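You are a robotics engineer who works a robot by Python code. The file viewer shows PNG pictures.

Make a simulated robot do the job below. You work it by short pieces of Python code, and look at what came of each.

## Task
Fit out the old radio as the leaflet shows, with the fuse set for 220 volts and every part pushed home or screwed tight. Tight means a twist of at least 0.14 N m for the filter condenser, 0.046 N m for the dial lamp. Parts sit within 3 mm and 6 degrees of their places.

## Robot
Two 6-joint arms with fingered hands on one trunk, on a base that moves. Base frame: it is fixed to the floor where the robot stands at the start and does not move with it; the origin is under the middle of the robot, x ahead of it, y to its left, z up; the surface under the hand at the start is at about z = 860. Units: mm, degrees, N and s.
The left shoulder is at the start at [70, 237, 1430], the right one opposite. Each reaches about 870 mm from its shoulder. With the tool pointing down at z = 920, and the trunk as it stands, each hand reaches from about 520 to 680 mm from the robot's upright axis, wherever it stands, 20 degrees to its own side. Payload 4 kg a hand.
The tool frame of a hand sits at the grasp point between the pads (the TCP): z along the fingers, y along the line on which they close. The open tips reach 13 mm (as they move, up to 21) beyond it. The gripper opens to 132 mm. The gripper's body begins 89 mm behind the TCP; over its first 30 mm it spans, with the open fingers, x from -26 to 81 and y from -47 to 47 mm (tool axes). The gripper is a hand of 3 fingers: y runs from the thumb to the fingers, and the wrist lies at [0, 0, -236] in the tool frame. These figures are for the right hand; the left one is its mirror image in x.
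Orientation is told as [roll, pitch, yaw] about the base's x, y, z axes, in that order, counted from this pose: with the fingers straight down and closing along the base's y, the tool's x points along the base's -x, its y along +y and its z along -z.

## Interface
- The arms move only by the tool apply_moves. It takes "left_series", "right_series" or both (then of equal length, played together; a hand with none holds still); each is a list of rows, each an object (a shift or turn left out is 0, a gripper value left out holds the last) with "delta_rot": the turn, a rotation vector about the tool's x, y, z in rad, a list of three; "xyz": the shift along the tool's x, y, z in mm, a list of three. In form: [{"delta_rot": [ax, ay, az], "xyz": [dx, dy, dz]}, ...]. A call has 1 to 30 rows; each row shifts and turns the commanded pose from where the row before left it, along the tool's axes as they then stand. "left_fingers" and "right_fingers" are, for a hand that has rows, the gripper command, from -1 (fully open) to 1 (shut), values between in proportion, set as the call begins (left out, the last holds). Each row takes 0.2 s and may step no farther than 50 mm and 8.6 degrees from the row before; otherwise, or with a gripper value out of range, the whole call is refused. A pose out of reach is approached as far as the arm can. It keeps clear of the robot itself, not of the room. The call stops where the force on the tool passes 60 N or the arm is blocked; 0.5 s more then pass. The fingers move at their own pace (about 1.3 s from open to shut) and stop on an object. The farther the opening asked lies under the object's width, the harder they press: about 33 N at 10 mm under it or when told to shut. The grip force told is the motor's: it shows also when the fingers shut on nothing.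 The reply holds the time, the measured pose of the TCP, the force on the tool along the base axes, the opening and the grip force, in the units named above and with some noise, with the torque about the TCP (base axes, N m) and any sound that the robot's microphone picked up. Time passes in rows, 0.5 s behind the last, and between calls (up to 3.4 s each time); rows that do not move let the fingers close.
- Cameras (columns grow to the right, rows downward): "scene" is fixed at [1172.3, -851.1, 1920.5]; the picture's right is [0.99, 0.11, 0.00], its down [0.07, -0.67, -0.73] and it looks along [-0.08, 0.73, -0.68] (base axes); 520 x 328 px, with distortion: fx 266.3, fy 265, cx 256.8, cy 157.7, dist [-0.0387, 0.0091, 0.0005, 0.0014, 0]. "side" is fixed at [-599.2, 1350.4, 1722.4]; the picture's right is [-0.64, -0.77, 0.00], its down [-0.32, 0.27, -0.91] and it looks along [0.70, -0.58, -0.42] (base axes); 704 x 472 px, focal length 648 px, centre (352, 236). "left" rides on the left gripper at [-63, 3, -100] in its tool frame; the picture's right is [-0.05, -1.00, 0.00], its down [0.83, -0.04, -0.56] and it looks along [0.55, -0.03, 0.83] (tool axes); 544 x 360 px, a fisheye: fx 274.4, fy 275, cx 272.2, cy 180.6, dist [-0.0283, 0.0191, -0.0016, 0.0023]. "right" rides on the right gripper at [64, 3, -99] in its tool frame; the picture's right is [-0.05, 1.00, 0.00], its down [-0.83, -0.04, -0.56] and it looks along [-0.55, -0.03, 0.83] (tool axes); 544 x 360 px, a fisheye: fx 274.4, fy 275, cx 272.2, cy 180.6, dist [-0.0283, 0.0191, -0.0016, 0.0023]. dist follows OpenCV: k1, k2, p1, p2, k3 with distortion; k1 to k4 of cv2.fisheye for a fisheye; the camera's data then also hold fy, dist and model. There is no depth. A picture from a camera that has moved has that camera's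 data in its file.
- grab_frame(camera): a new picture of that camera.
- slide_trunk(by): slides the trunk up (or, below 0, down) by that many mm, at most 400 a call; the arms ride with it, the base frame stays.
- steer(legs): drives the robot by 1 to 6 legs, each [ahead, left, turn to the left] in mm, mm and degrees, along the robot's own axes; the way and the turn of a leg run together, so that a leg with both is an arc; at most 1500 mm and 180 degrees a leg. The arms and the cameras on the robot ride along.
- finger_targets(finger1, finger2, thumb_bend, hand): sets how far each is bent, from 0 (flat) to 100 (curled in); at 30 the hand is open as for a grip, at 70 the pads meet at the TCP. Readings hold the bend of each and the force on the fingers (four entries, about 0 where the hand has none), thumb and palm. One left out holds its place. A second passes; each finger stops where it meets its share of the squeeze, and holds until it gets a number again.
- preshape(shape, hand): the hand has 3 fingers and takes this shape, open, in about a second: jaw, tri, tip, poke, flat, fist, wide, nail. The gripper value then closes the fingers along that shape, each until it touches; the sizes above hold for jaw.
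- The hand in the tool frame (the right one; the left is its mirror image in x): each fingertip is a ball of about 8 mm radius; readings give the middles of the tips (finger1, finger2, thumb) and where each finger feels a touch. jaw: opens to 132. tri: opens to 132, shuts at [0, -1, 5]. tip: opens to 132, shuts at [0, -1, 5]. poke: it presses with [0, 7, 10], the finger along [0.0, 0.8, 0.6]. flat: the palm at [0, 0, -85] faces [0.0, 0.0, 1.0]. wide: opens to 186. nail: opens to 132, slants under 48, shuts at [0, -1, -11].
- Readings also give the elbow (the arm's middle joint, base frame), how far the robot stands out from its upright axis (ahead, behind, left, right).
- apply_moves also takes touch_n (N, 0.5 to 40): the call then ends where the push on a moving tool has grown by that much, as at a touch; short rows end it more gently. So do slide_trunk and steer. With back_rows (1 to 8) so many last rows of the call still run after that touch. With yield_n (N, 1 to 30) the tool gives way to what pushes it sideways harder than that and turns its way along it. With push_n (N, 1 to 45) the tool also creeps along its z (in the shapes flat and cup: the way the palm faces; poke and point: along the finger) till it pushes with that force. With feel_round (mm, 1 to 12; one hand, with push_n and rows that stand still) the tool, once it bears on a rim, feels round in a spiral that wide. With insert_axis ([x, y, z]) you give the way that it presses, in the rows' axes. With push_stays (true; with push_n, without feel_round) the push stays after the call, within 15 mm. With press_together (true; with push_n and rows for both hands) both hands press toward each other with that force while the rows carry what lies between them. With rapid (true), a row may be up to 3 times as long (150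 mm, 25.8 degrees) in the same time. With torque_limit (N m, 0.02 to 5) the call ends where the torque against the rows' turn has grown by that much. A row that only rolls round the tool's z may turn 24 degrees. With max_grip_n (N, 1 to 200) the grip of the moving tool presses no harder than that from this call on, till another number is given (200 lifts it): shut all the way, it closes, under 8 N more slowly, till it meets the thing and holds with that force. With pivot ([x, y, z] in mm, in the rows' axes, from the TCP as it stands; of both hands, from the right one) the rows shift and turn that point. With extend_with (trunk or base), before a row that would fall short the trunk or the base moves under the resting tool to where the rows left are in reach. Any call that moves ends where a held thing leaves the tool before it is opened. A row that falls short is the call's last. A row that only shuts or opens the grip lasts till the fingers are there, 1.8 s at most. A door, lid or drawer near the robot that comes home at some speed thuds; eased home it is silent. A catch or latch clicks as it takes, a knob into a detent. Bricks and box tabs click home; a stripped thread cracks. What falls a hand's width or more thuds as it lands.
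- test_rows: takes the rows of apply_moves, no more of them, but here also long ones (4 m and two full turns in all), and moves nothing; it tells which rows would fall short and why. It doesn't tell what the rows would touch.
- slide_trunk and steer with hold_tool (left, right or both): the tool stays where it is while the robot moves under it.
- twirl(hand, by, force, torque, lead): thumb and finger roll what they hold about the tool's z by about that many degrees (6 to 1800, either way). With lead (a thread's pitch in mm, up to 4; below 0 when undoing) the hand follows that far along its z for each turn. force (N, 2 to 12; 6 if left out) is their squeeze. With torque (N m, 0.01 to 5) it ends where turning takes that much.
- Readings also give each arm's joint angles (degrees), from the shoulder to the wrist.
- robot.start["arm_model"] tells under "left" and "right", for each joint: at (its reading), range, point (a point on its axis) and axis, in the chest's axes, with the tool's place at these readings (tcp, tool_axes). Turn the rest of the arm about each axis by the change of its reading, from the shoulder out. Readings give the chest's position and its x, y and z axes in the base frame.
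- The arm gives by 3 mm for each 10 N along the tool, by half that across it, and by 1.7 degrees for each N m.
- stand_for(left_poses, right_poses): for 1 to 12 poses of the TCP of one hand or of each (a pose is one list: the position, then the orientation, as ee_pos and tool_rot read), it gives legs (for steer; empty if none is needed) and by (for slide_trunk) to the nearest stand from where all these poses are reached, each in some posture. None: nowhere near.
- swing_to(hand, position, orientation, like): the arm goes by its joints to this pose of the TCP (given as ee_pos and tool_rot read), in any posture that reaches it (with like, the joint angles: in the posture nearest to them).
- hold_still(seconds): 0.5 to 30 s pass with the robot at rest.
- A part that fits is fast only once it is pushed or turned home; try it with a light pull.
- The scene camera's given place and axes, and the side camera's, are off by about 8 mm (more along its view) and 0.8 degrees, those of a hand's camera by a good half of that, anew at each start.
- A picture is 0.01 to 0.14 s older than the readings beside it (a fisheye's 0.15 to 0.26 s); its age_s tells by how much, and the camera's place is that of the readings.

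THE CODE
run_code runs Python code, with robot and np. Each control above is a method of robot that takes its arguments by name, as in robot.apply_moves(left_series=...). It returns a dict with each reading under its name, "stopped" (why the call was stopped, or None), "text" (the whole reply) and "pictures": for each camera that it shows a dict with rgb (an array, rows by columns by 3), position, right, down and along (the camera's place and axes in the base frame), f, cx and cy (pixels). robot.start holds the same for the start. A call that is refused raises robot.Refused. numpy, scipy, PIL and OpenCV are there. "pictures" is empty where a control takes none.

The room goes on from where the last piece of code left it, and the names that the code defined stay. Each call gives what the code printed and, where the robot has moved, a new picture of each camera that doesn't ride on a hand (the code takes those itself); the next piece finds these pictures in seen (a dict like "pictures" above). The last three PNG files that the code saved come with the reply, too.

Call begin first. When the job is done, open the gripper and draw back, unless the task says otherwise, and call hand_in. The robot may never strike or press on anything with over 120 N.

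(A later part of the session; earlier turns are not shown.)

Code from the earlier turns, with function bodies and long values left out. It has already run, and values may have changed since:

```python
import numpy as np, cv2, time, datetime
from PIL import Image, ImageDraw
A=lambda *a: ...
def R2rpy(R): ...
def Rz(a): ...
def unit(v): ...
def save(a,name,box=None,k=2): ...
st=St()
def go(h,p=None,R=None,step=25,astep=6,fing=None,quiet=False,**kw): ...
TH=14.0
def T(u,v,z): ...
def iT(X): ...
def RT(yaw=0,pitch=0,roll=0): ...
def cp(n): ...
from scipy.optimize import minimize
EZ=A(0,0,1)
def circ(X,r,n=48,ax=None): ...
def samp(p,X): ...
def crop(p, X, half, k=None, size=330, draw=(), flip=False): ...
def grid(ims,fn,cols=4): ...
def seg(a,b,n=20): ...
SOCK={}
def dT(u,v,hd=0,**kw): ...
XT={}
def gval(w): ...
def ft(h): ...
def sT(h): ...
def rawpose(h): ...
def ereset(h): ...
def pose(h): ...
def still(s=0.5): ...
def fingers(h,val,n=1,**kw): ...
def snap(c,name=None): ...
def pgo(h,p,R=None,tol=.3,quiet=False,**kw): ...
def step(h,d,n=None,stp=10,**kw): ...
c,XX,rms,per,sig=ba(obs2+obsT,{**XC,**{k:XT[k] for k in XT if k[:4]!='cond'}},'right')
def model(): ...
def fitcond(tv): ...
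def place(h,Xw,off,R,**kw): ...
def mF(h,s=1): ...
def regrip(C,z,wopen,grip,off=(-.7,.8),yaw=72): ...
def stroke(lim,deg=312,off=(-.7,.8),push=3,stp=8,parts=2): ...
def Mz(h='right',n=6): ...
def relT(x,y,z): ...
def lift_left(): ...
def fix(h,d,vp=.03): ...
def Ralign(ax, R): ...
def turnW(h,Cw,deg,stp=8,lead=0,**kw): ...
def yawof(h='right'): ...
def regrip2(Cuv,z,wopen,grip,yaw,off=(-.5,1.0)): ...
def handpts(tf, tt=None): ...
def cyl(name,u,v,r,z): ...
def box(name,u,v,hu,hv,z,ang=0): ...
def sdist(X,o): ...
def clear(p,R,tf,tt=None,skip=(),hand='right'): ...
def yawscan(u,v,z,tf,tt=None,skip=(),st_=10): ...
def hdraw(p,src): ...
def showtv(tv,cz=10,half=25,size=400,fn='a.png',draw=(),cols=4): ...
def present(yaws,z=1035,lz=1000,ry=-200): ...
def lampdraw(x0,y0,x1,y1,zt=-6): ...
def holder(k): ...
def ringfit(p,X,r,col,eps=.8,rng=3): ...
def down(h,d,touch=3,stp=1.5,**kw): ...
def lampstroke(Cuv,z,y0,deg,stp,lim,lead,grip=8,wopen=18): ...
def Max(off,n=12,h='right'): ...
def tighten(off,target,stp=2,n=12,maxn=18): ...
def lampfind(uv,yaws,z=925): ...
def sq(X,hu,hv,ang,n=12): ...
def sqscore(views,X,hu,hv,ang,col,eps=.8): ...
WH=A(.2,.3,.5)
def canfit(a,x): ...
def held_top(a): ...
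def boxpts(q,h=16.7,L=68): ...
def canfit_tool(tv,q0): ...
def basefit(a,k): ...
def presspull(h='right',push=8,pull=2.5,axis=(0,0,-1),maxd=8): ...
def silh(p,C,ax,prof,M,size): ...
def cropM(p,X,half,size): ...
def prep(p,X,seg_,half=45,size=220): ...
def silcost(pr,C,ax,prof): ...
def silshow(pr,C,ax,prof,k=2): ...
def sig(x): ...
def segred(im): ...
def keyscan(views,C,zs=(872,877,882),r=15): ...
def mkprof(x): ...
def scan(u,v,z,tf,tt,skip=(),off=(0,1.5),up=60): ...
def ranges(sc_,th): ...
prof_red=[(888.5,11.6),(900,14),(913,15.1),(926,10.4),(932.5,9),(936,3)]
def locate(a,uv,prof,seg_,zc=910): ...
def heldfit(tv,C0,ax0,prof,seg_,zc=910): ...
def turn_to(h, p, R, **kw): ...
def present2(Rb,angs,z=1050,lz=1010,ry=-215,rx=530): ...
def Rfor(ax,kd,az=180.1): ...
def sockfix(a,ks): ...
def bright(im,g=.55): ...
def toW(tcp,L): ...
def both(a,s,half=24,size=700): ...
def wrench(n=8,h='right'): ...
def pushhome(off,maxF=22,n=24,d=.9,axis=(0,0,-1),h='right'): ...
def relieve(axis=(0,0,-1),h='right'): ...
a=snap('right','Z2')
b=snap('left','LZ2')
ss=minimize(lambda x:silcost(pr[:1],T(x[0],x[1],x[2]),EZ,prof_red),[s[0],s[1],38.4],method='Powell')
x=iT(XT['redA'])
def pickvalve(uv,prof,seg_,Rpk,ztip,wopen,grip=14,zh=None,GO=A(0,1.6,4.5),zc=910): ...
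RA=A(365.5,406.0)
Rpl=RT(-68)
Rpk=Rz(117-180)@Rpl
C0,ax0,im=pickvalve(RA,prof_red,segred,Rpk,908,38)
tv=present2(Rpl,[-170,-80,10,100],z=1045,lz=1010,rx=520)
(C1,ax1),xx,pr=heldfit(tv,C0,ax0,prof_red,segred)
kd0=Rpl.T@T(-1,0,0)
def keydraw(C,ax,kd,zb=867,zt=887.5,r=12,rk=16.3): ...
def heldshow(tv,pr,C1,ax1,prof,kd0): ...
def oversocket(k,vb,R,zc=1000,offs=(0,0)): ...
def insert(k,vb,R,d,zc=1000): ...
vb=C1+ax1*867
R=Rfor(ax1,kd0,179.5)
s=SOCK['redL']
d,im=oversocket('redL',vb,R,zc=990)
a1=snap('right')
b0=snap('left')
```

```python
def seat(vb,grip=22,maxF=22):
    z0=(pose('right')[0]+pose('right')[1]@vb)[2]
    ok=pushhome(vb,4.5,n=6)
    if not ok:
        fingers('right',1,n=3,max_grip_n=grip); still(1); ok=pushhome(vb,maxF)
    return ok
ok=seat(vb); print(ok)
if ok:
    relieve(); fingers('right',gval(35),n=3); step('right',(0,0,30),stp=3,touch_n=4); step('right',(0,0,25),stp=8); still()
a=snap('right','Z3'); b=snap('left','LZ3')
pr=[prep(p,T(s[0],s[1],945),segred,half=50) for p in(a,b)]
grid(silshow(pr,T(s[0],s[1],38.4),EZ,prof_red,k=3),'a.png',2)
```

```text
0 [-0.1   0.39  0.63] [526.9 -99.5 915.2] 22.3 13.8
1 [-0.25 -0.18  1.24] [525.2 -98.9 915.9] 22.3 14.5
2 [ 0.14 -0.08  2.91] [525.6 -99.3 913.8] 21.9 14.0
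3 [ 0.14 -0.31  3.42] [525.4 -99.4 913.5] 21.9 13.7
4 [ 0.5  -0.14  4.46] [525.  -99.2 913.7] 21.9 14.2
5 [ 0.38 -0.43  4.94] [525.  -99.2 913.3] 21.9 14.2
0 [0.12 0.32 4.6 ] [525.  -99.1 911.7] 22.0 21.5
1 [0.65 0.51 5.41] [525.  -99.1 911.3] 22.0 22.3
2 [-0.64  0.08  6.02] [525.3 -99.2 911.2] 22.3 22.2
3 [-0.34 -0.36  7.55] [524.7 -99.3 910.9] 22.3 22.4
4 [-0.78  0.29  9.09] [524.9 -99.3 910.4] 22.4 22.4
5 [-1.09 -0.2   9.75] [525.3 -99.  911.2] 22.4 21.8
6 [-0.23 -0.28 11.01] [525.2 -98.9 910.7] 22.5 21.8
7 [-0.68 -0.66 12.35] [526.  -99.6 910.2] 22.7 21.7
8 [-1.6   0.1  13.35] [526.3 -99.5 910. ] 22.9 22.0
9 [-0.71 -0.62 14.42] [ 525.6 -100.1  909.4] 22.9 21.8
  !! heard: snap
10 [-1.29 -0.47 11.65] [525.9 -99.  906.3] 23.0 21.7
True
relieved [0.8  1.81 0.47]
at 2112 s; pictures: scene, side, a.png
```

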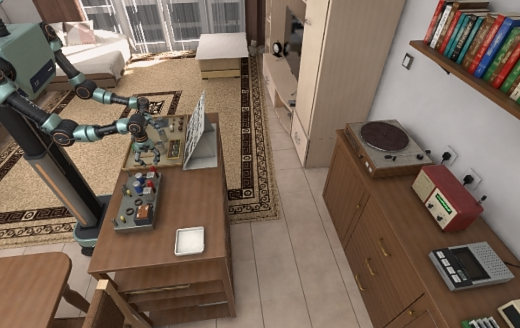

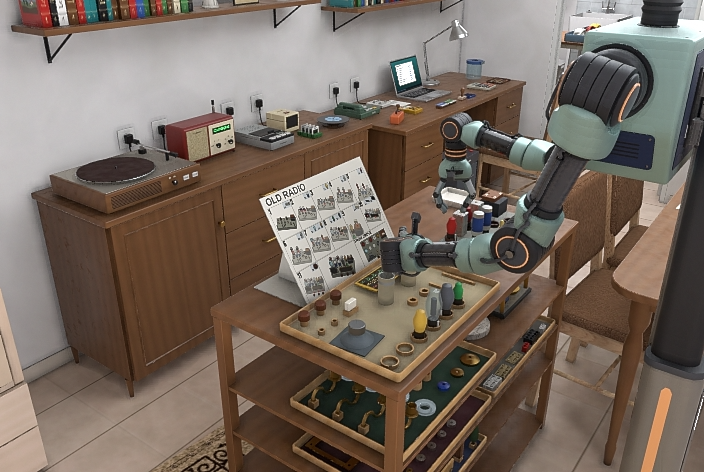

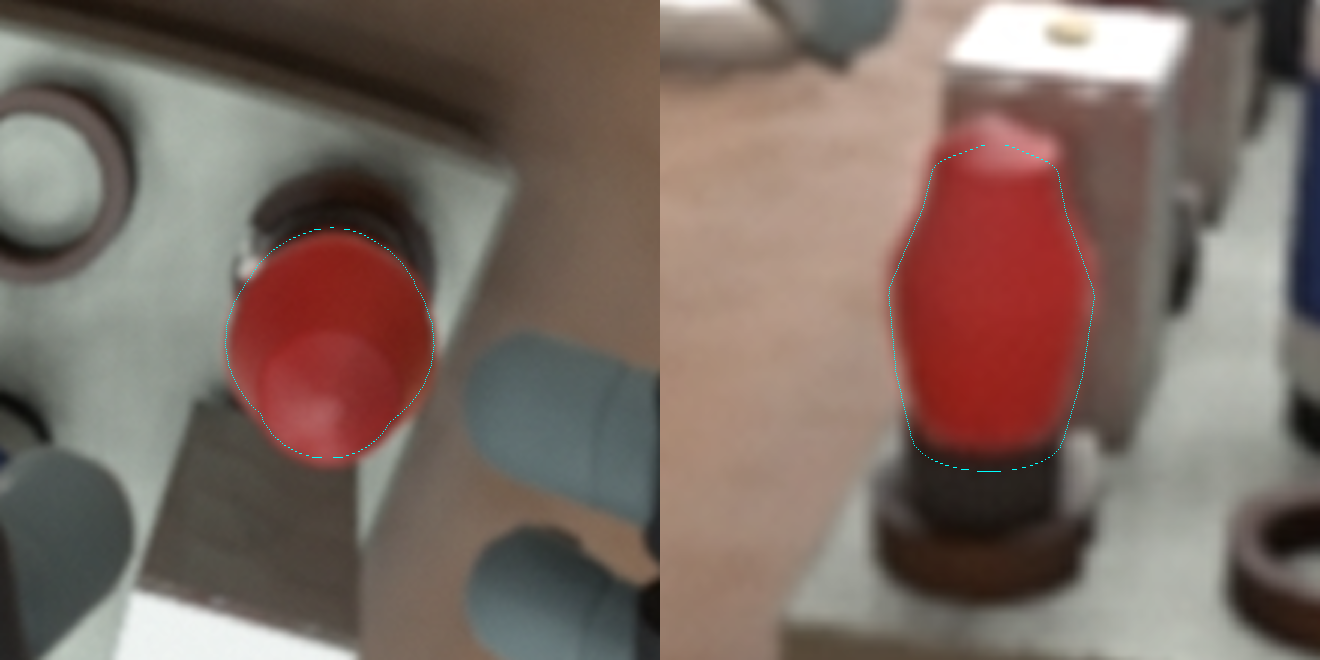

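```python
b1=snap('left')
fingers('right',gval(36),n=2); place('right',T(s[0],s[1],908),vb,R,step=6,quiet=True)
fingers('right',1,n=3,max_grip_n=25); still(2)
print(pushhome(vb,21,d=1.2)); b15=snap('left')
relieve(); fingers('right',gval(35),n=3); step('right',(0,0,30),stp=3,touch_n=4); step('right',(0,0,25),stp=8); still(); b2=snap('left')
dr=[np.vstack([circ(T(s[0],s[1],z),18) for z in(905.4,915.7)]),circ(T(s[0],s[1],927.9),11.6)]
ims=[]
for p in(b1,b15,b2):
    q_=dict(b1); q_['rgb']=p['rgb']; ims.append(bright(crop(q_,T(s[0],s[1],922),28,size=560,draw=dr),.7))
grid(ims,'a.png',3)
```

```text
0 [ 0.33 -0.54  1.1 ] [525.  -99.3 906.3] 21.7 17.9
1 [-0.04 -0.53  3.55] [524.9 -99.3 905.9] 22.0 25.2
2 [-0.01 -0.24  4.28] [524.9 -99.3 905.9] 22.0 24.7
3 [ 0.07 -0.72  7.58] [525.4 -99.1 905.8] 22.1 24.7
4 [-0.42 -0.27  8.01] [525.5 -99.  905.7] 22.1 24.9
5 [-0.32 -0.29 11.17] [525.7 -99.2 905.3] 22.3 25.3
6 [-1.15 -0.07 11.38] [526.6 -99.  904.6] 22.3 24.8
7 [-1.75 -0.84 13.76] [526.7 -99.1 904.3] 22.6 25.4
8 [-1.47 -1.82 15.31] [526.5 -99.1 904.1] 23.0 24.9
9 [-2.57 -1.81 17.64] [524.8 -99.1 905. ] 23.4 24.9
10 [-2.43 -1.9  19.39] [525.  -99.3 904.7] 23.3 25.3
11 [-4.03 -1.49 22.23] [ 524.5 -100.6  905.2] 24.2 25.0
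False
relieved [ 1.1  -1.67  1.06]
at 2141 s; pictures: scene, side, a.png
```

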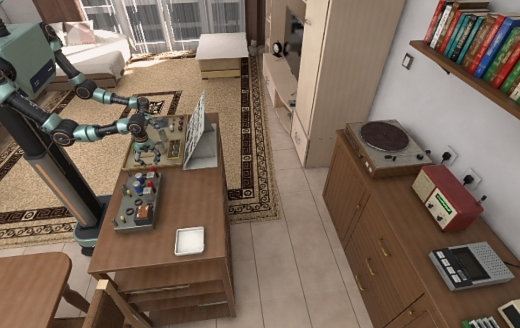

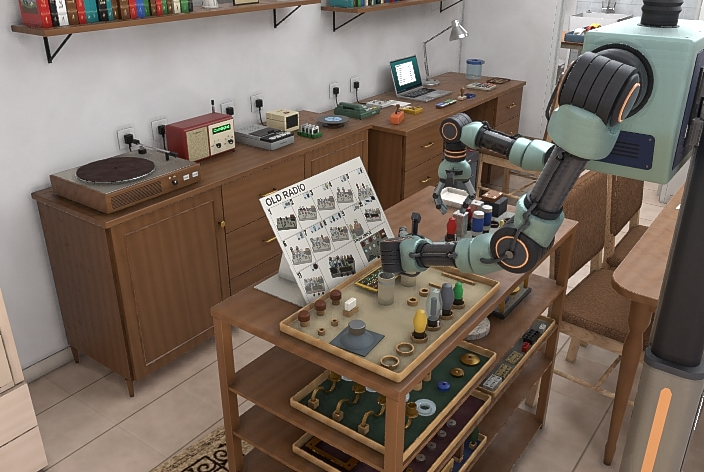

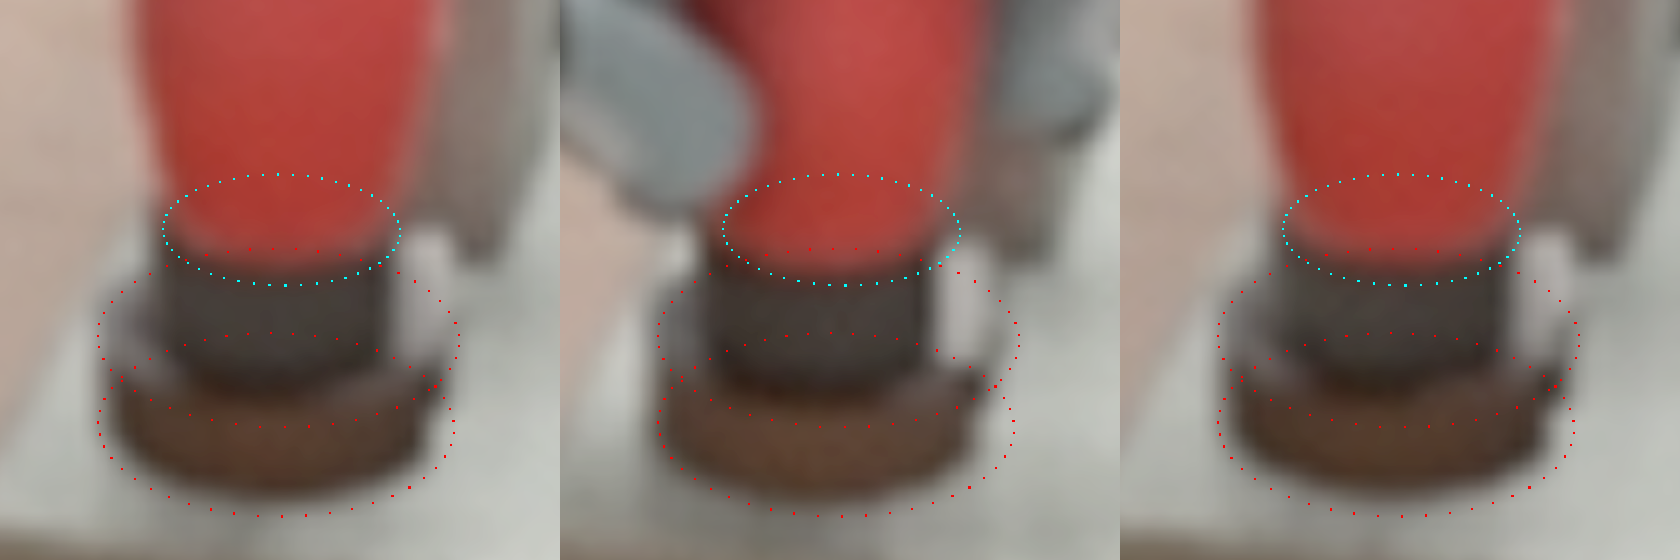

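```python
cyl('redL',s[0],s[1],15,976); cyl('t_redA',365.5,406,19,876)
SH={}
def rimscore(views,X,r,w=1.2):
    t=0
    for p in views:
        a,ok=samp(p,circ(X,r)); b,_=samp(p,circ(X,r+w)); c,_=samp(p,circ(X,r-w)); t+=((2*a-b-c).mean(1)*ok).mean()
    return t/len(views)
for k,ns in(('shA',['T1','T2','T3','T4','T5','T7','T8']),('shB',['T2','T3','T4','T6','T7','U7'])):
    x=iT(XX[k]); ss=minimize(lambda x:-rimscore([cp(n) for n in ns],T(*x[:3]),x[3]),[*x,19.5],method='Powell'); print(k,ss.x); SH[k]=ss.x
x=SH['shB']; dr=[circ(T(*x[:3]),x[3]),circ(T(x[0],x[1],866),20.5)]
grid([crop(cp(n),T(x[0],x[1],903),50,size=450,draw=dr) for n in('Lhnail','LY1','T2','U2')],'a.png',4)
for k in('redR','redL'):
    for z in(974,978): print(k,z,ranges(scan(*SOCK[k][:2],z,28,31,skip=(k,),off=(0,1)),-1))
for k in('shA','shB'): print(k,ranges(scan(*SH[k][:2],936,31,34,skip=(k,),off=(0,1)),3))
```

```text
shA [523.45 133.92 941.77  19.48]
shB [520.3  248.97 941.79  19.45]
redR 974 ['-110..-120 (best -110: 2.4)']
redR 978 ['-105..-120 (best -115: 3.0)']
redL 974 ['75..40 (best 75: 21.7)', '-40..-120 (best -80: 21.7)', '-240..-260 (best -260: 11.2)']
redL 978 ['75..40 (best 75: 21.7)', '-40..-120 (best -80: 21.7)', '-240..-260 (best -260: 11.2)']
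shA ['75..-260 (best 75: 57.0)']
shB ['75..-260 (best 75: 57.0)']
at 2141 s; pictures: a.png
```

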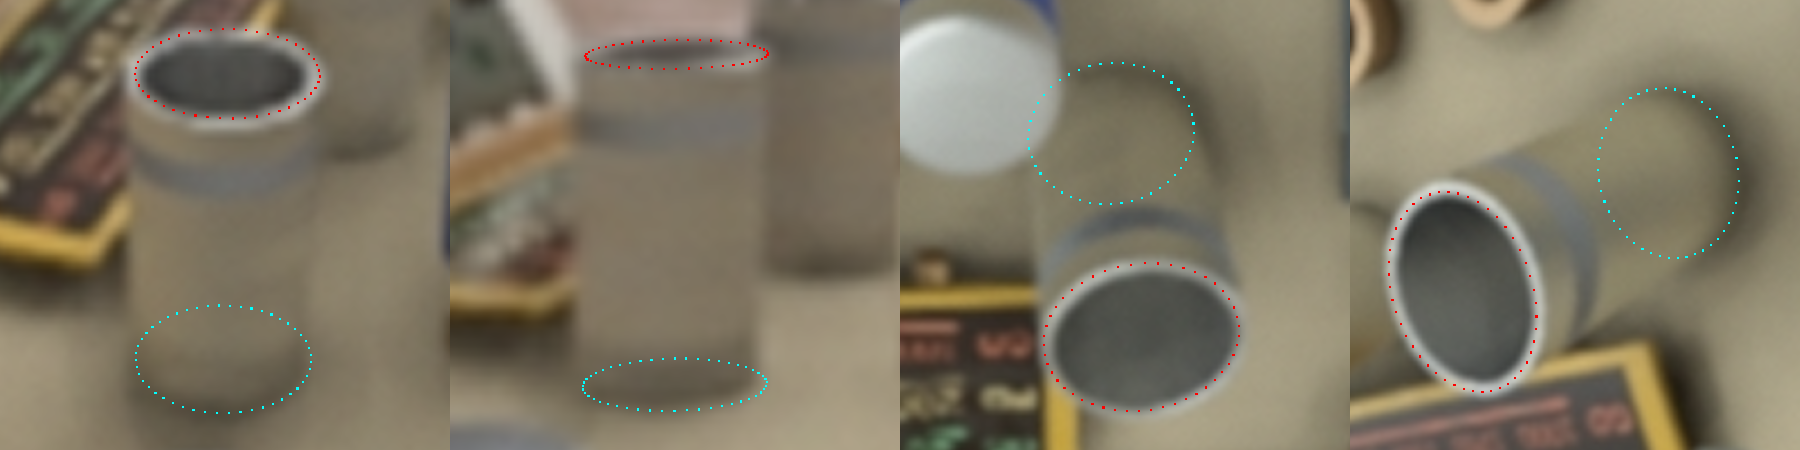

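```python
def rimfit(a,X,r=19.47):
    f_=lambda d:-rimscore([a],X+T(d[0],d[1],0),r); g=min((f_((i,j)),i,j) for i in np.arange(-3,3.1,.75) for j in np.arange(-3,3.1,.75))
    return minimize(f_,g[1:],method='Nelder-Mead',options=dict(initial_simplex=[g[1:],[g[1]+.4,g[2]],[g[1],g[2]+.4]],xatol=.02)).x
def pickshield(k,yaw):
    x=SH[k]; fingers('right',gval(50),n=2); R=RT(yaw)
    turn_to('right',T(x[0],x[1],1010),R,quiet=True); place('right',T(x[0],x[1],966),(0,1,0),R,quiet=True)
    d=rimfit(snap('right'),T(*x[:3])); print('offset',d); fix('right',-T(*d,0))
    place('right',T(x[0],x[1],960),(0,1,0),R,quiet=True)
    r=go('right',T(x[0],x[1],939)-R@A(0,1,0),R,step=4,touch_n=3,quiet=True); assert not r['stopped']
    fingers('right',1,n=3,max_grip_n=16); still(2); sT('right'); ft('right')
    step('right',(0,0,8),stp=2); step('right',(0,0,100),stp=10); still(); ft('right')
    tv=present2(RT(-82),[-170,-90,0,90],z=1062,lz=1020,rx=535)
    p=tv[-1]
    def rs(q):
        X=A(q[0],q[1],q[2]); t=0
        a,ok=samp(p,circ(X,19.47,ax=EZ)); b,_=samp(p,circ(X,20.7,ax=EZ)); c,_=samp(p,circ(X,18.3,ax=EZ)); return -((2*a-b-c).mean(1)).mean()
    g=min((rs((i,j,-2.8)),i,j) for i in np.arange(-3,3.1,.75) for j in np.arange(-2,4.1,.75))
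    q=minimize(lambda q:rs((q[0],q[1],-2.8)),g[1:],method='Nelder-Mead').x; print('rim',q)
    return tv,A(q[0],q[1],-2.8)
def shieldshow(tv,t,b):
    ax=unit(b-t); dr=[circ(t,19.47,32,ax),circ(b,20.3,32,ax)]
    grid([crop(p,A(0,0,35),50,size=340,draw=dr) for p in tv]+[crop(p,b-A(0,0,5),27,size=340,draw=dr) for p in tv],'a.png',len(tv))
pgo('right',T(524,-95,1055),RT(-80),quiet=True); pgo('right',relT(520,-290,1058),RT(-90),quiet=True); lift_left()
dT(-30,430); still()
tv,t_=pickshield('shA',-90); b_=A(t_[0],1,73); shieldshow(tv,t_,b_)
```

```text
base [-134.7  409.2   14.1]
base uv [-31.7  429.63]
offset [-0.21  0.2 ]
right t 2163.6 uvz [522.5 134.  938.9] rpy [  0.   0. -90.] F [-0.2 -0.4  0.5] M [0.029, -0.007, -0.01] w 34.7 g 16.0 q [ 26   7   0  61   6 -87  -3]
 w 34.7 g 16.0 tips [[12.1, 23.0, 5.1], [-12.4, 23.9, 4.5], [0.1, -26.0, 4.0]] ff [7.3, 7.4, 0.1, 0.1, 14.6, 0.0] {'right_touch': [[9.2, 17.9, 4.7], [-9.6, 18.5, 5.6], [-1.1, -19.2, 4.3]]}
 w 34.7 g 16.4 tips [[12.1, 23.0, 5.1], [-12.4, 23.9, 4.5], [0.1, -26.0, 4.0]] ff [7.2, 7.5, 0.0, 0.1, 14.4, 0.0] {'right_touch': [[8.3, 17.6, 5.7], [-8.7, 18.4, 4.3], [-1.5, -20.2, 4.3]]}
rim [-0.29  0.69]
at 2188 s; pictures: scene, side, a.png
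```

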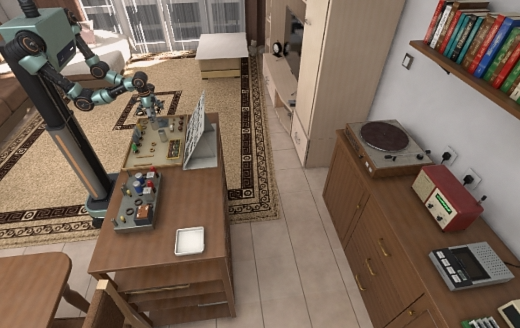

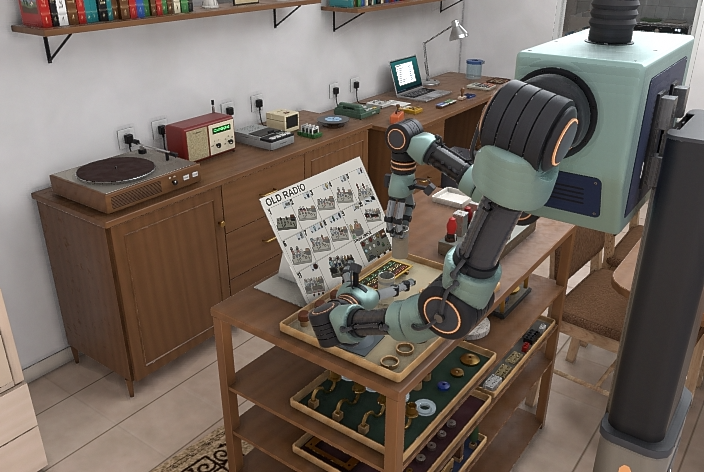

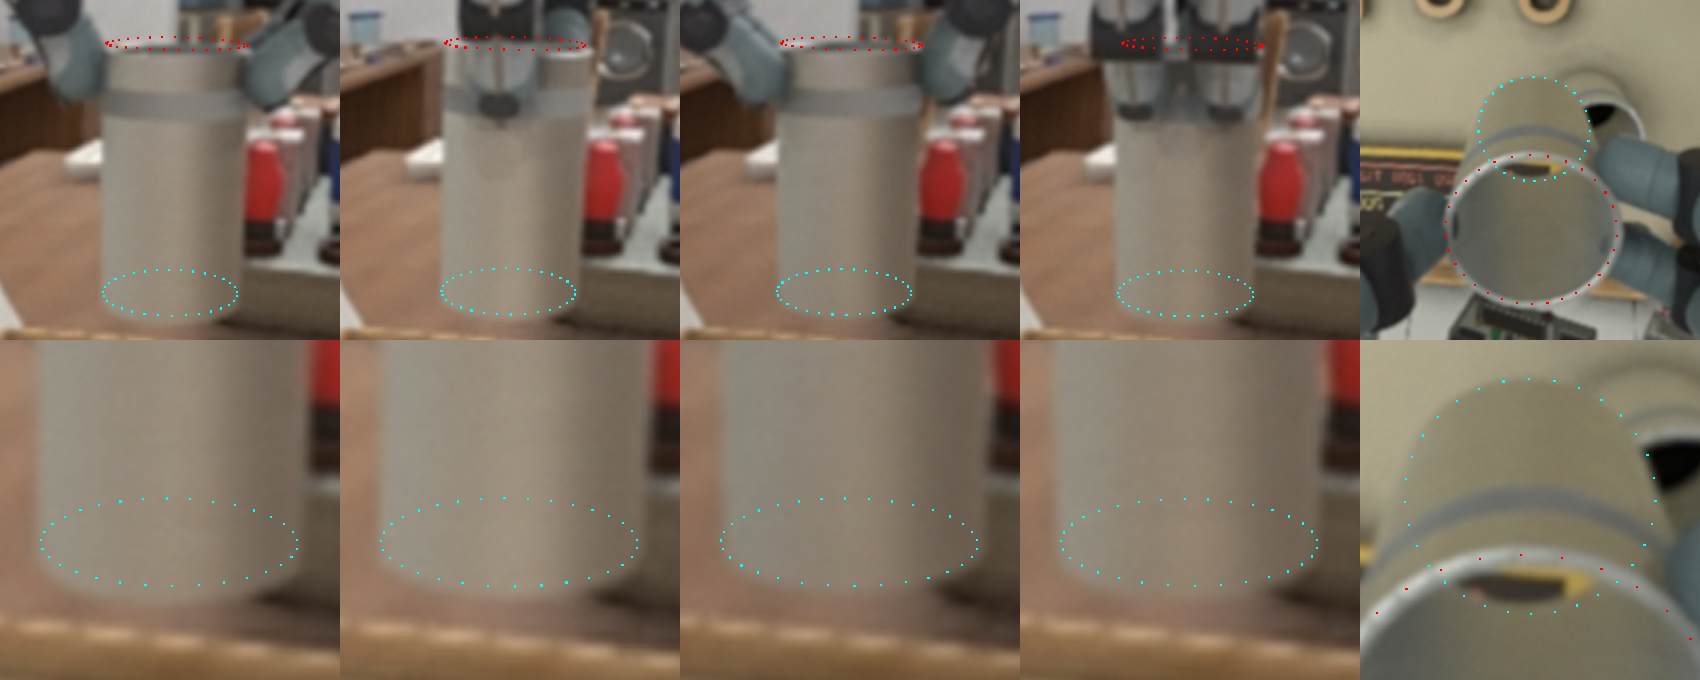

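```python
b_=A(-.3,.9,74); R=RT(-113); s=SOCK['redR']
turn_to('right',relT(570,-280,1066),R,quiet=True); lift_left()
dT(-40,85); still()
pgo('left',T(520,30,1040),RT(-88,-76),quiet=True)
def canfix(a,uv):
    return minimize(lambda d:-sqscore([a],T(uv[0]+d[0],uv[1]+d[1],974.2),16.7,16.7,0,WH),[0,0],method='Nelder-Mead',options=dict(initial_simplex=[[0,0],[1,0],[0,1]],xatol=.02)).x
pgo('right',T(s[0]-6,s[1]-24,1066),R); a=snap('right','Z4')
prof_s=[(z+39.6,r_) for z,r_ in prof_red]
d1=sockfix(a,['redR']); d2=canfix(a,(524.8,-150.3)); d3,im=locate(a,s[:2],prof_s,segred,950); print(d1,d2,d3)
grid([im,crop(a,T(s[0],s[1]+20,940),60,size=440,draw=[circ(T(s[0]+d1[0],s[1]+d1[1],915.7),18),sq(T(524.8+d2[0],-150.3+d2[1],974.2),16.7,16.7,0)])],'a.png',2)
```

```text
base [-57.4  78.9  14. ]
base uv [-36.61  90.44]
right t 2206.9 uvz [ 518.3 -225.  1065.7] rpy [   0.    0. -113.] F [-0.8 -0.9  0.1] M [-0.024, -0.015, 0.01] w 33.5 g 16.0 q [  28    9    0   82    8 -110   22]
[-0.88 -0.63] [ 0.01 -0.33] [1.95 1.23]
at 2207 s; pictures: scene, side, a.png
```

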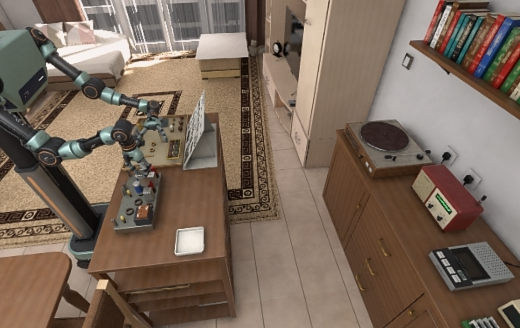

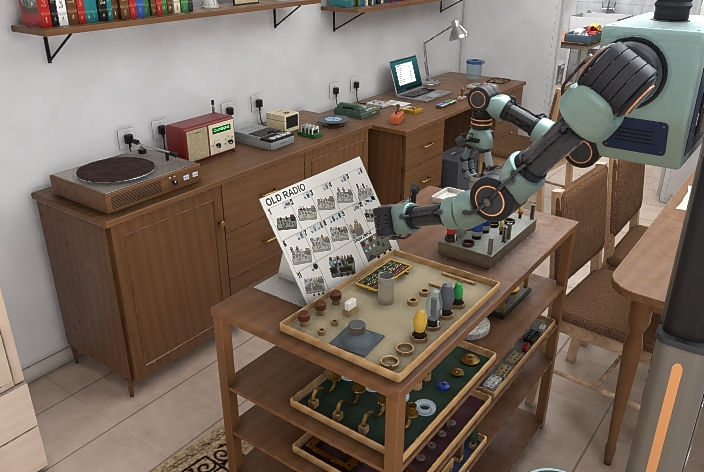

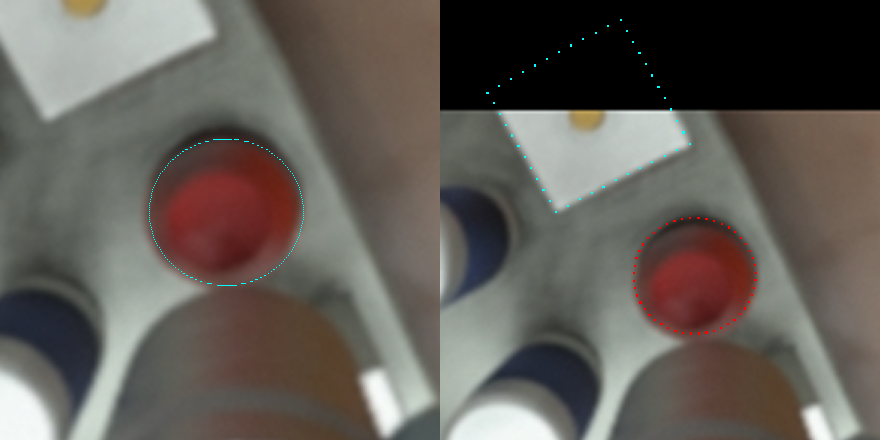

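```python
import glob
print(s, b_, R2rpy(Rz(-TH)@R)); sT('right')
fix('right',-T(-.45,-.5,0))
place('right',T(s[0],s[1],988),b_,R)
r=down('right',30,2.5,1.5)
tp,tR=pose('right'); print('bottom',iT(tp+tR@b_)); ft('right')
```

```text
[ 524.73 -201.11   17.93  905.09  916.22] [-0.3  0.9 74. ] [   0.    0. -113.]
right t 2206.9 uvz [ 518.1 -225.1 1065.7] rpy [   0.    0. -113.] F [-0.8 -0.9  0.1] M [-0.024, -0.015, 0.01] w 33.5 g 16.0 q [  28    9    0   82    8 -110   22]
right t 2208.2 uvz [ 524.5 -200.6 1062.2] rpy [   0.    0. -113.] F [-0.3  0.1 -0.5] M [-0.01, 0.002, -0.01] w 33.5 g 16.1 q [  29    6    0   81    4 -109   22]
right t 2213.6 uvz [ 524.7 -200.6 1032.2] rpy [   0.    0. -113.] F [ 0.4  0.5 -0.1] M [0.015, 0.058, 0.02] w 33.5 g 16.4 q [  28    5    0   77    4 -104   22]
  meanF [ 0.   -0.03 -0.24]
bottom [ 525.44 -201.23  958.15]
 w 33.5 g 16.4 tips [[12.1, 23.0, 5.1], [-12.2, 24.2, 5.2], [0.3, -25.9, 3.9]] ff [6.9, 8.8, 0.0, 0.0, 14.7, 0.0] {'right_touch': [[9.7, 17.8, 5.3], [-10.0, 18.7, 5.3], [-1.0, -20.8, 3.9]]}
at 2214 s; pictures: scene, side
```

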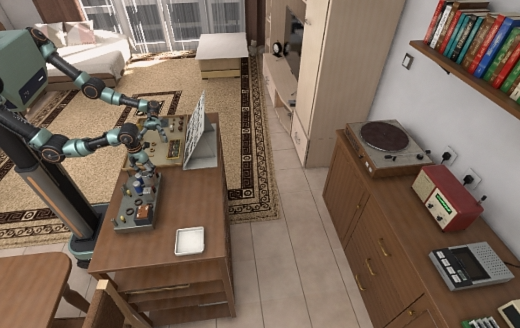

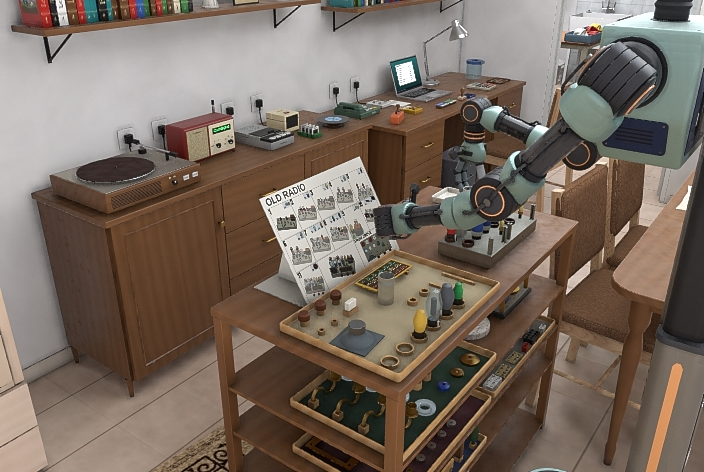

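```python
place('right',T(s[0],s[1],958),b_,R,quiet=True)
r=down('right',38,2.5,2)
tp,tR=pose('right'); print('bottom',iT(tp+tR@b_)); ft('right')
a=snap('right'); l=snap('left')
dr=[circ(tp+tR@b_,20.3),circ(T(s[0],s[1],915.7),18)]
grid([bright(crop(a,T(s[0],s[1],930),45,size=500,draw=dr)),bright(crop(l,T(s[0],s[1],930),45,size=500,draw=dr))],'a.png',2)
```

```text
right t 2220.0 uvz [ 524.3 -200.3  994. ] rpy [   0.    0. -113.] F [-0.1  0.3 -0.9] M [0.032, 0.002, 0.04] w 33.5 g 16.3 q [ 27   5   0  71   4 -98  21]
  meanF [-0.04 -0.06 -0.15]
bottom [ 525.   -200.96  920.05]
 w 33.5 g 16.3 tips [[12.1, 23.0, 5.1], [-12.2, 24.2, 5.2], [0.3, -25.9, 3.9]] ff [7.1, 9.0, 0.0, 0.0, 14.7, 0.1] {'right_touch': [[8.9, 18.2, 4.8], [-10.4, 19.1, 5.0], [-0.6, -19.6, 3.4]]}
at 2220 s; pictures: scene, side, a.png
```

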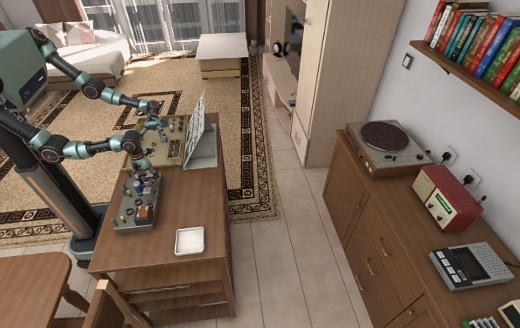

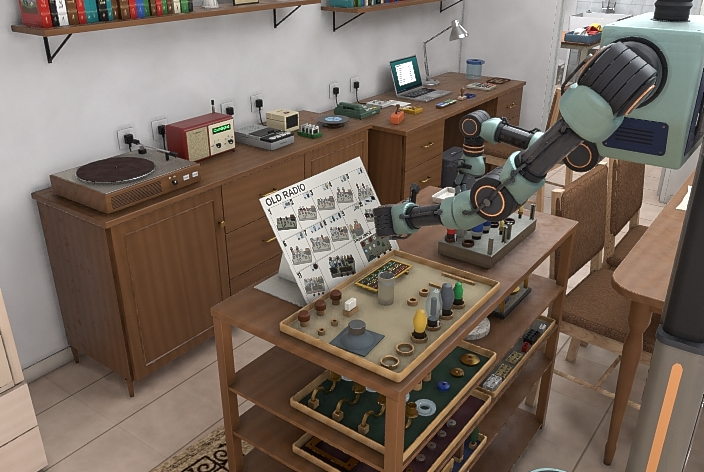

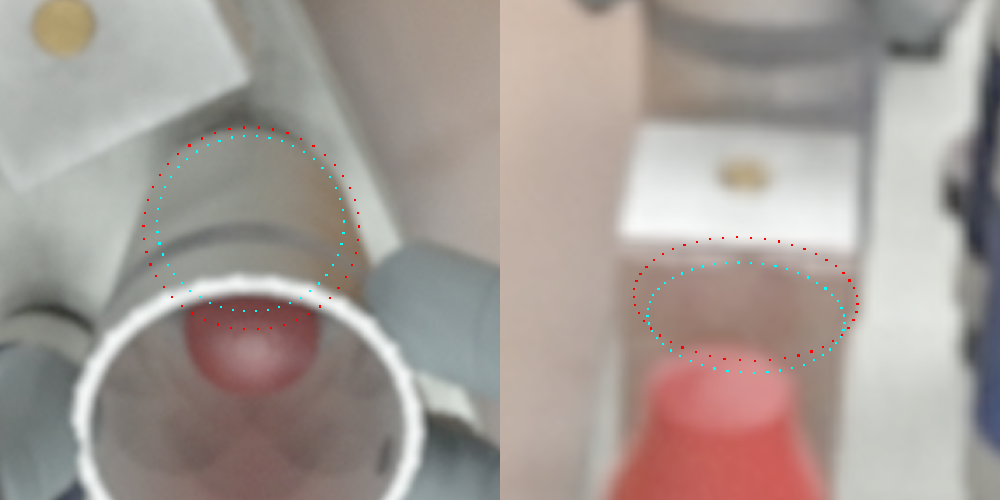

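```python
place('right',T(s[0],s[1],919.5),b_,R,quiet=True)
r=down('right',14,2.5,.8)
tp,tR=pose('right'); print('bottom',iT(tp+tR@b_)); ft('right')
```

```text
right t 2225.5 uvz [ 524.  -200.5  979.6] rpy [   0.    0. -113.] F [-0.1  0.1 -0.7] M [-0.002, -0.051, 0.0] w 33.5 g 15.9 q [ 27   5   0  69   4 -95  21]
  meanF [ 0.25 -0.04  0.02]
bottom [ 524.7  -201.11  905.57]
 w 33.5 g 15.9 tips [[12.1, 23.0, 5.1], [-12.2, 24.2, 5.2], [0.3, -25.9, 3.9]] ff [7.2, 9.1, 0.0, 0.0, 14.7, 0.0] {'right_touch': [[9.8, 18.1, 5.3], [-9.9, 18.7, 5.1], [-0.4, -20.9, 3.7]]}
at 2226 s; pictures: scene, side
```

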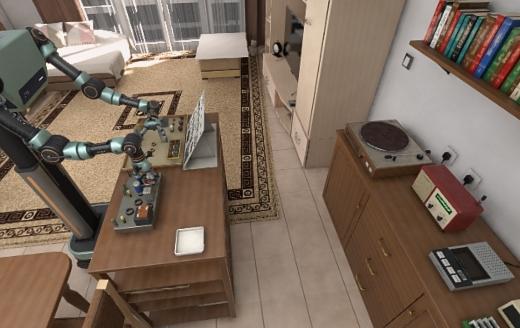

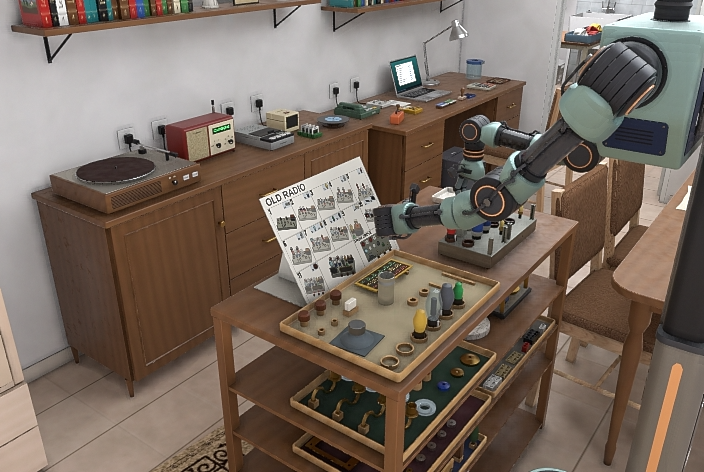

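```python
ok=pushhome(b_,14,n=10,d=.8); print(ok); ft('right')
```

```text
0 [-0.12 -0.33  0.93] [ 524.6 -201.5  904.2] 33.5 16.1
1 [-0.97  0.67  3.73] [ 524.8 -201.6  904. ] 33.6 15.8
2 [-0.85 -0.17  3.16] [ 524.8 -201.5  903.9] 33.6 16.0
3 [-1.48  0.3   5.2 ] [ 525.4 -201.2  904.9] 34.1 15.7
4 [-1.27 -0.7   6.83] [ 525.5 -201.4  904.8] 34.1 16.4
5 [-1.66 -0.28  8.64] [ 525.5 -201.5  904.6] 33.9 16.2
6 [-1.81  0.16  8.64] [ 525.6 -201.6  904.6] 33.9 15.8
7 [-1.5  -0.08 10.85] [ 525.6 -201.6  904.5] 34.2 16.4
8 [-1.95 -0.06 12.34] [ 526.4 -202.7  903.7] 34.3 15.5
9 [-2.12  0.7  12.39] [ 526.5 -202.7  903.7] 34.3 16.1
False
 w 34.3 g 16.1 tips [[11.7, 21.8, 5.0], [-12.2, 24.2, 5.2], [0.3, -25.9, 3.9]] ff [6.7, 9.8, 0.0, 0.1, 17.2, 0.1] {'right_touch': [[8.4, 18.2, 4.9], [-9.6, 19.3, 4.2], [-1.0, -20.8, 3.7]]}
at 2235 s; pictures: scene, side
```

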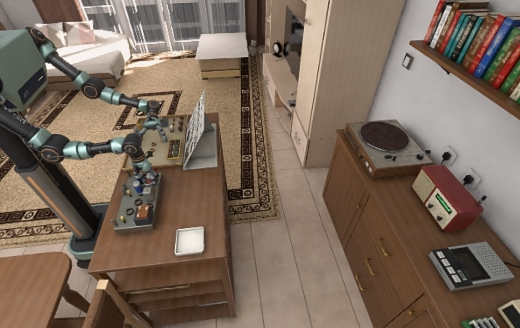

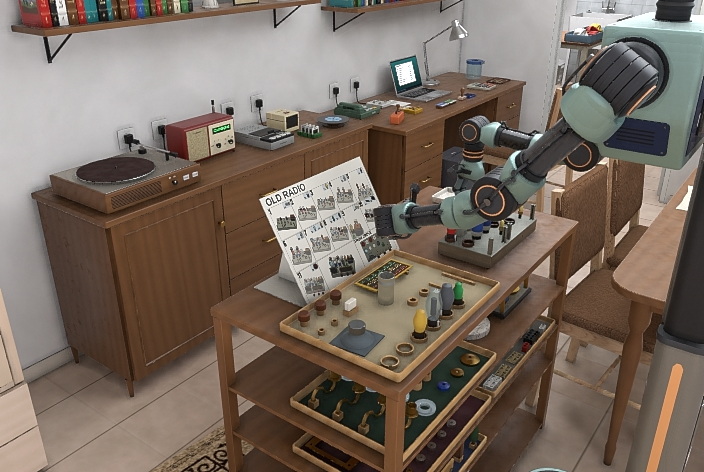

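```python
relieve()
for i in range(6):
    step('right',(0,0,.7)); still(.6); print(iT(st.r['right_mean force']), iT(rawpose('right')[0]).round(1), st.r['right_width'])
ft('right')
```

```text
relieved [0.83 0.09 0.56]
[ 0.61  0.31 -0.21] [ 523.4 -200.7  979.5] 34.2
[ 0.28 -0.54 -0.07] [ 524.  -201.1  978.8] 34.2
[ 0.27  0.14 -0.24] [ 524.8 -200.4  979.6] 34.2
[ 0.5  -0.1  -0.06] [ 524.9 -200.3  981.1] 34.2
[ 0.89 -0.2  -0.26] [ 524.7 -200.6  981.2] 34.2
[ 0.08  0.07 -0.44] [ 524.5 -200.5  982.2] 34.2
 w 34.2 g 16.2 tips [[11.7, 21.8, 5.0], [-12.2, 24.2, 5.2], [0.3, -25.9, 3.9]] ff [6.9, 9.4, 0.0, 0.0, 14.8, 0.0] {'right_touch': [[8.3, 17.6, 5.1], [-10.8, 18.7, 5.2], [-0.9, -19.9, 3.8]]}
at 2245 s; pictures: scene, side
```

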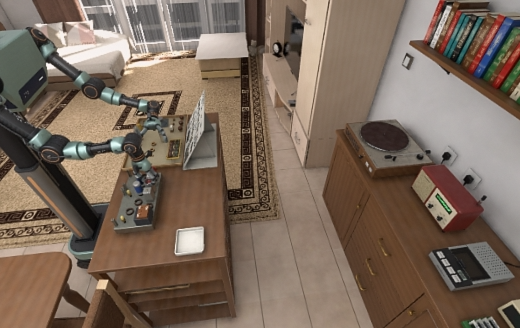

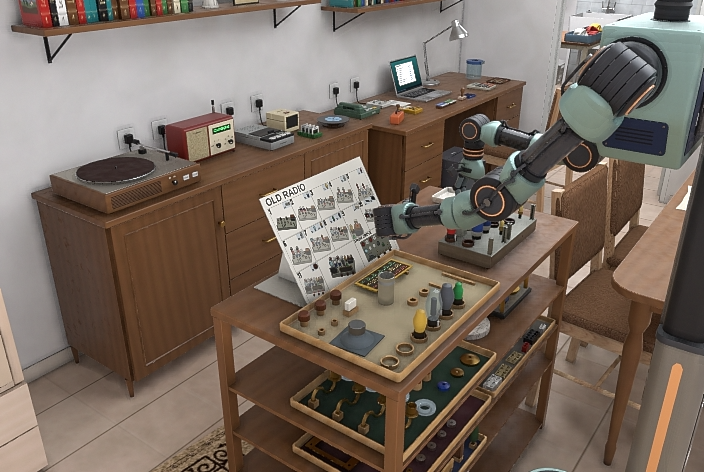

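```python
r=down('right',6,2.5,.8)
print(list(st.pics.keys())); print(sorted(glob.glob('*.png')))
```

```text
STOPPED: stopped in row 8 (right hand): the force on the tool changed by as much as was asked; the commanded pose now lies on the row's line, as far along as the tool got
  !! stopped in row 8 (right hand): the force on the tool changed by as much as was asked; the commanded pose now lies on the row's line, as far along as the tool got
right t 2248.2 uvz [ 524.7 -200.9  978.9] rpy [   0.1    0.  -112.9] F [0.5 0.1 0. ] M [0.041, -0.041, 0.02] w 33.2 g 15.3 q [ 27   5   0  69   4 -95  21]
  meanF [ 0.3   0.34 -0.39]
['L0', 'L1', 'L2a', 'L2b', 'L2c', 'L2d', 'L2e', 'L3a', 'L3b', 'L3c', 'C0', 'C1', 'C2', 'C3', 'C4', 'C5', 'C6', 'C7', 'C8', 'C9', 'C10', 'C11', 'C12', 'C13', 'C14', 'C15', 'C16', 'C17', 'C18', 'C19', 'T1', 'T2', 'T3', 'T4', 'T5', 'T6', 'T7', 'T8', 'Lhjaw', 'Lhtri', 'Lhtip', 'Lhnail', 'g1', 'Lg1', 'g2', 'g3', 'Lg3', 'LC0', 'LC1', 'K1', 'LK1', 'g4', 'Lg4', 'K2', 'LK2', 'U1', 'U2', 'U3', 'U4', 'U5', 'U6', 'U7', 'U8', 'LU1', 'V1', 'V2', 'V3', 'V4', 'V5', 'LV5', 'W1', 'LW1', 'W2', 'LW2', 'W3', 'LW3', 'W4', 'LW4', 'LK3', 'K3', 'X1', 'X2', 'X3', 'X4', 'X5', 'Y1', 'Y2', 'Y3', 'Y4', 'Y5', 'Y6', 'LY1', 'Z1', 'Z2', 'LZ2', 'Z3', 'LZ3', 'Z4']
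['a.png', 'b.png', 'c.png', 'left.png', 'right.png']
at 2248 s; pictures: scene, side
```

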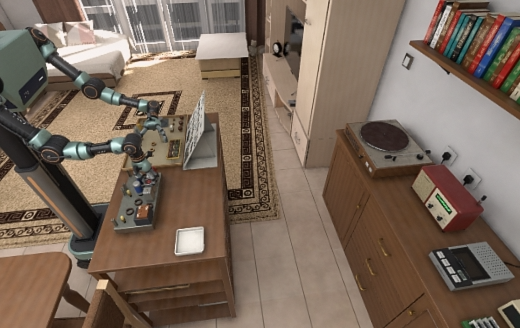

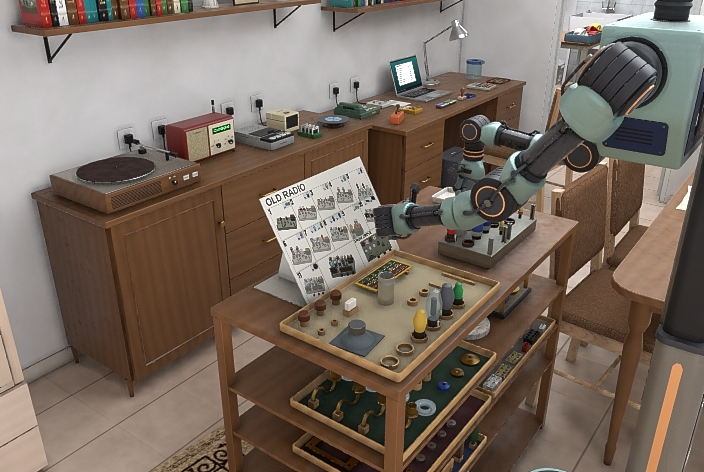

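```python
grid([cv2.resize(st.pics[n]['rgb'],None,fx=1.5,fy=1.5,interpolation=cv2.INTER_CUBIC) for n in ['L1','L2a','L2b','L2c']],'a.png',2)
grid([cv2.resize(st.pics[n]['rgb'],None,fx=1.5,fy=1.5,interpolation=cv2.INTER_CUBIC) for n in ['L2d','L2e','L3a','L3b']],'b.png',2)
save(st.pics['L3c'],'c.png')
```

```text
at 2248 s; pictures: a.png, b.png, c.png
```

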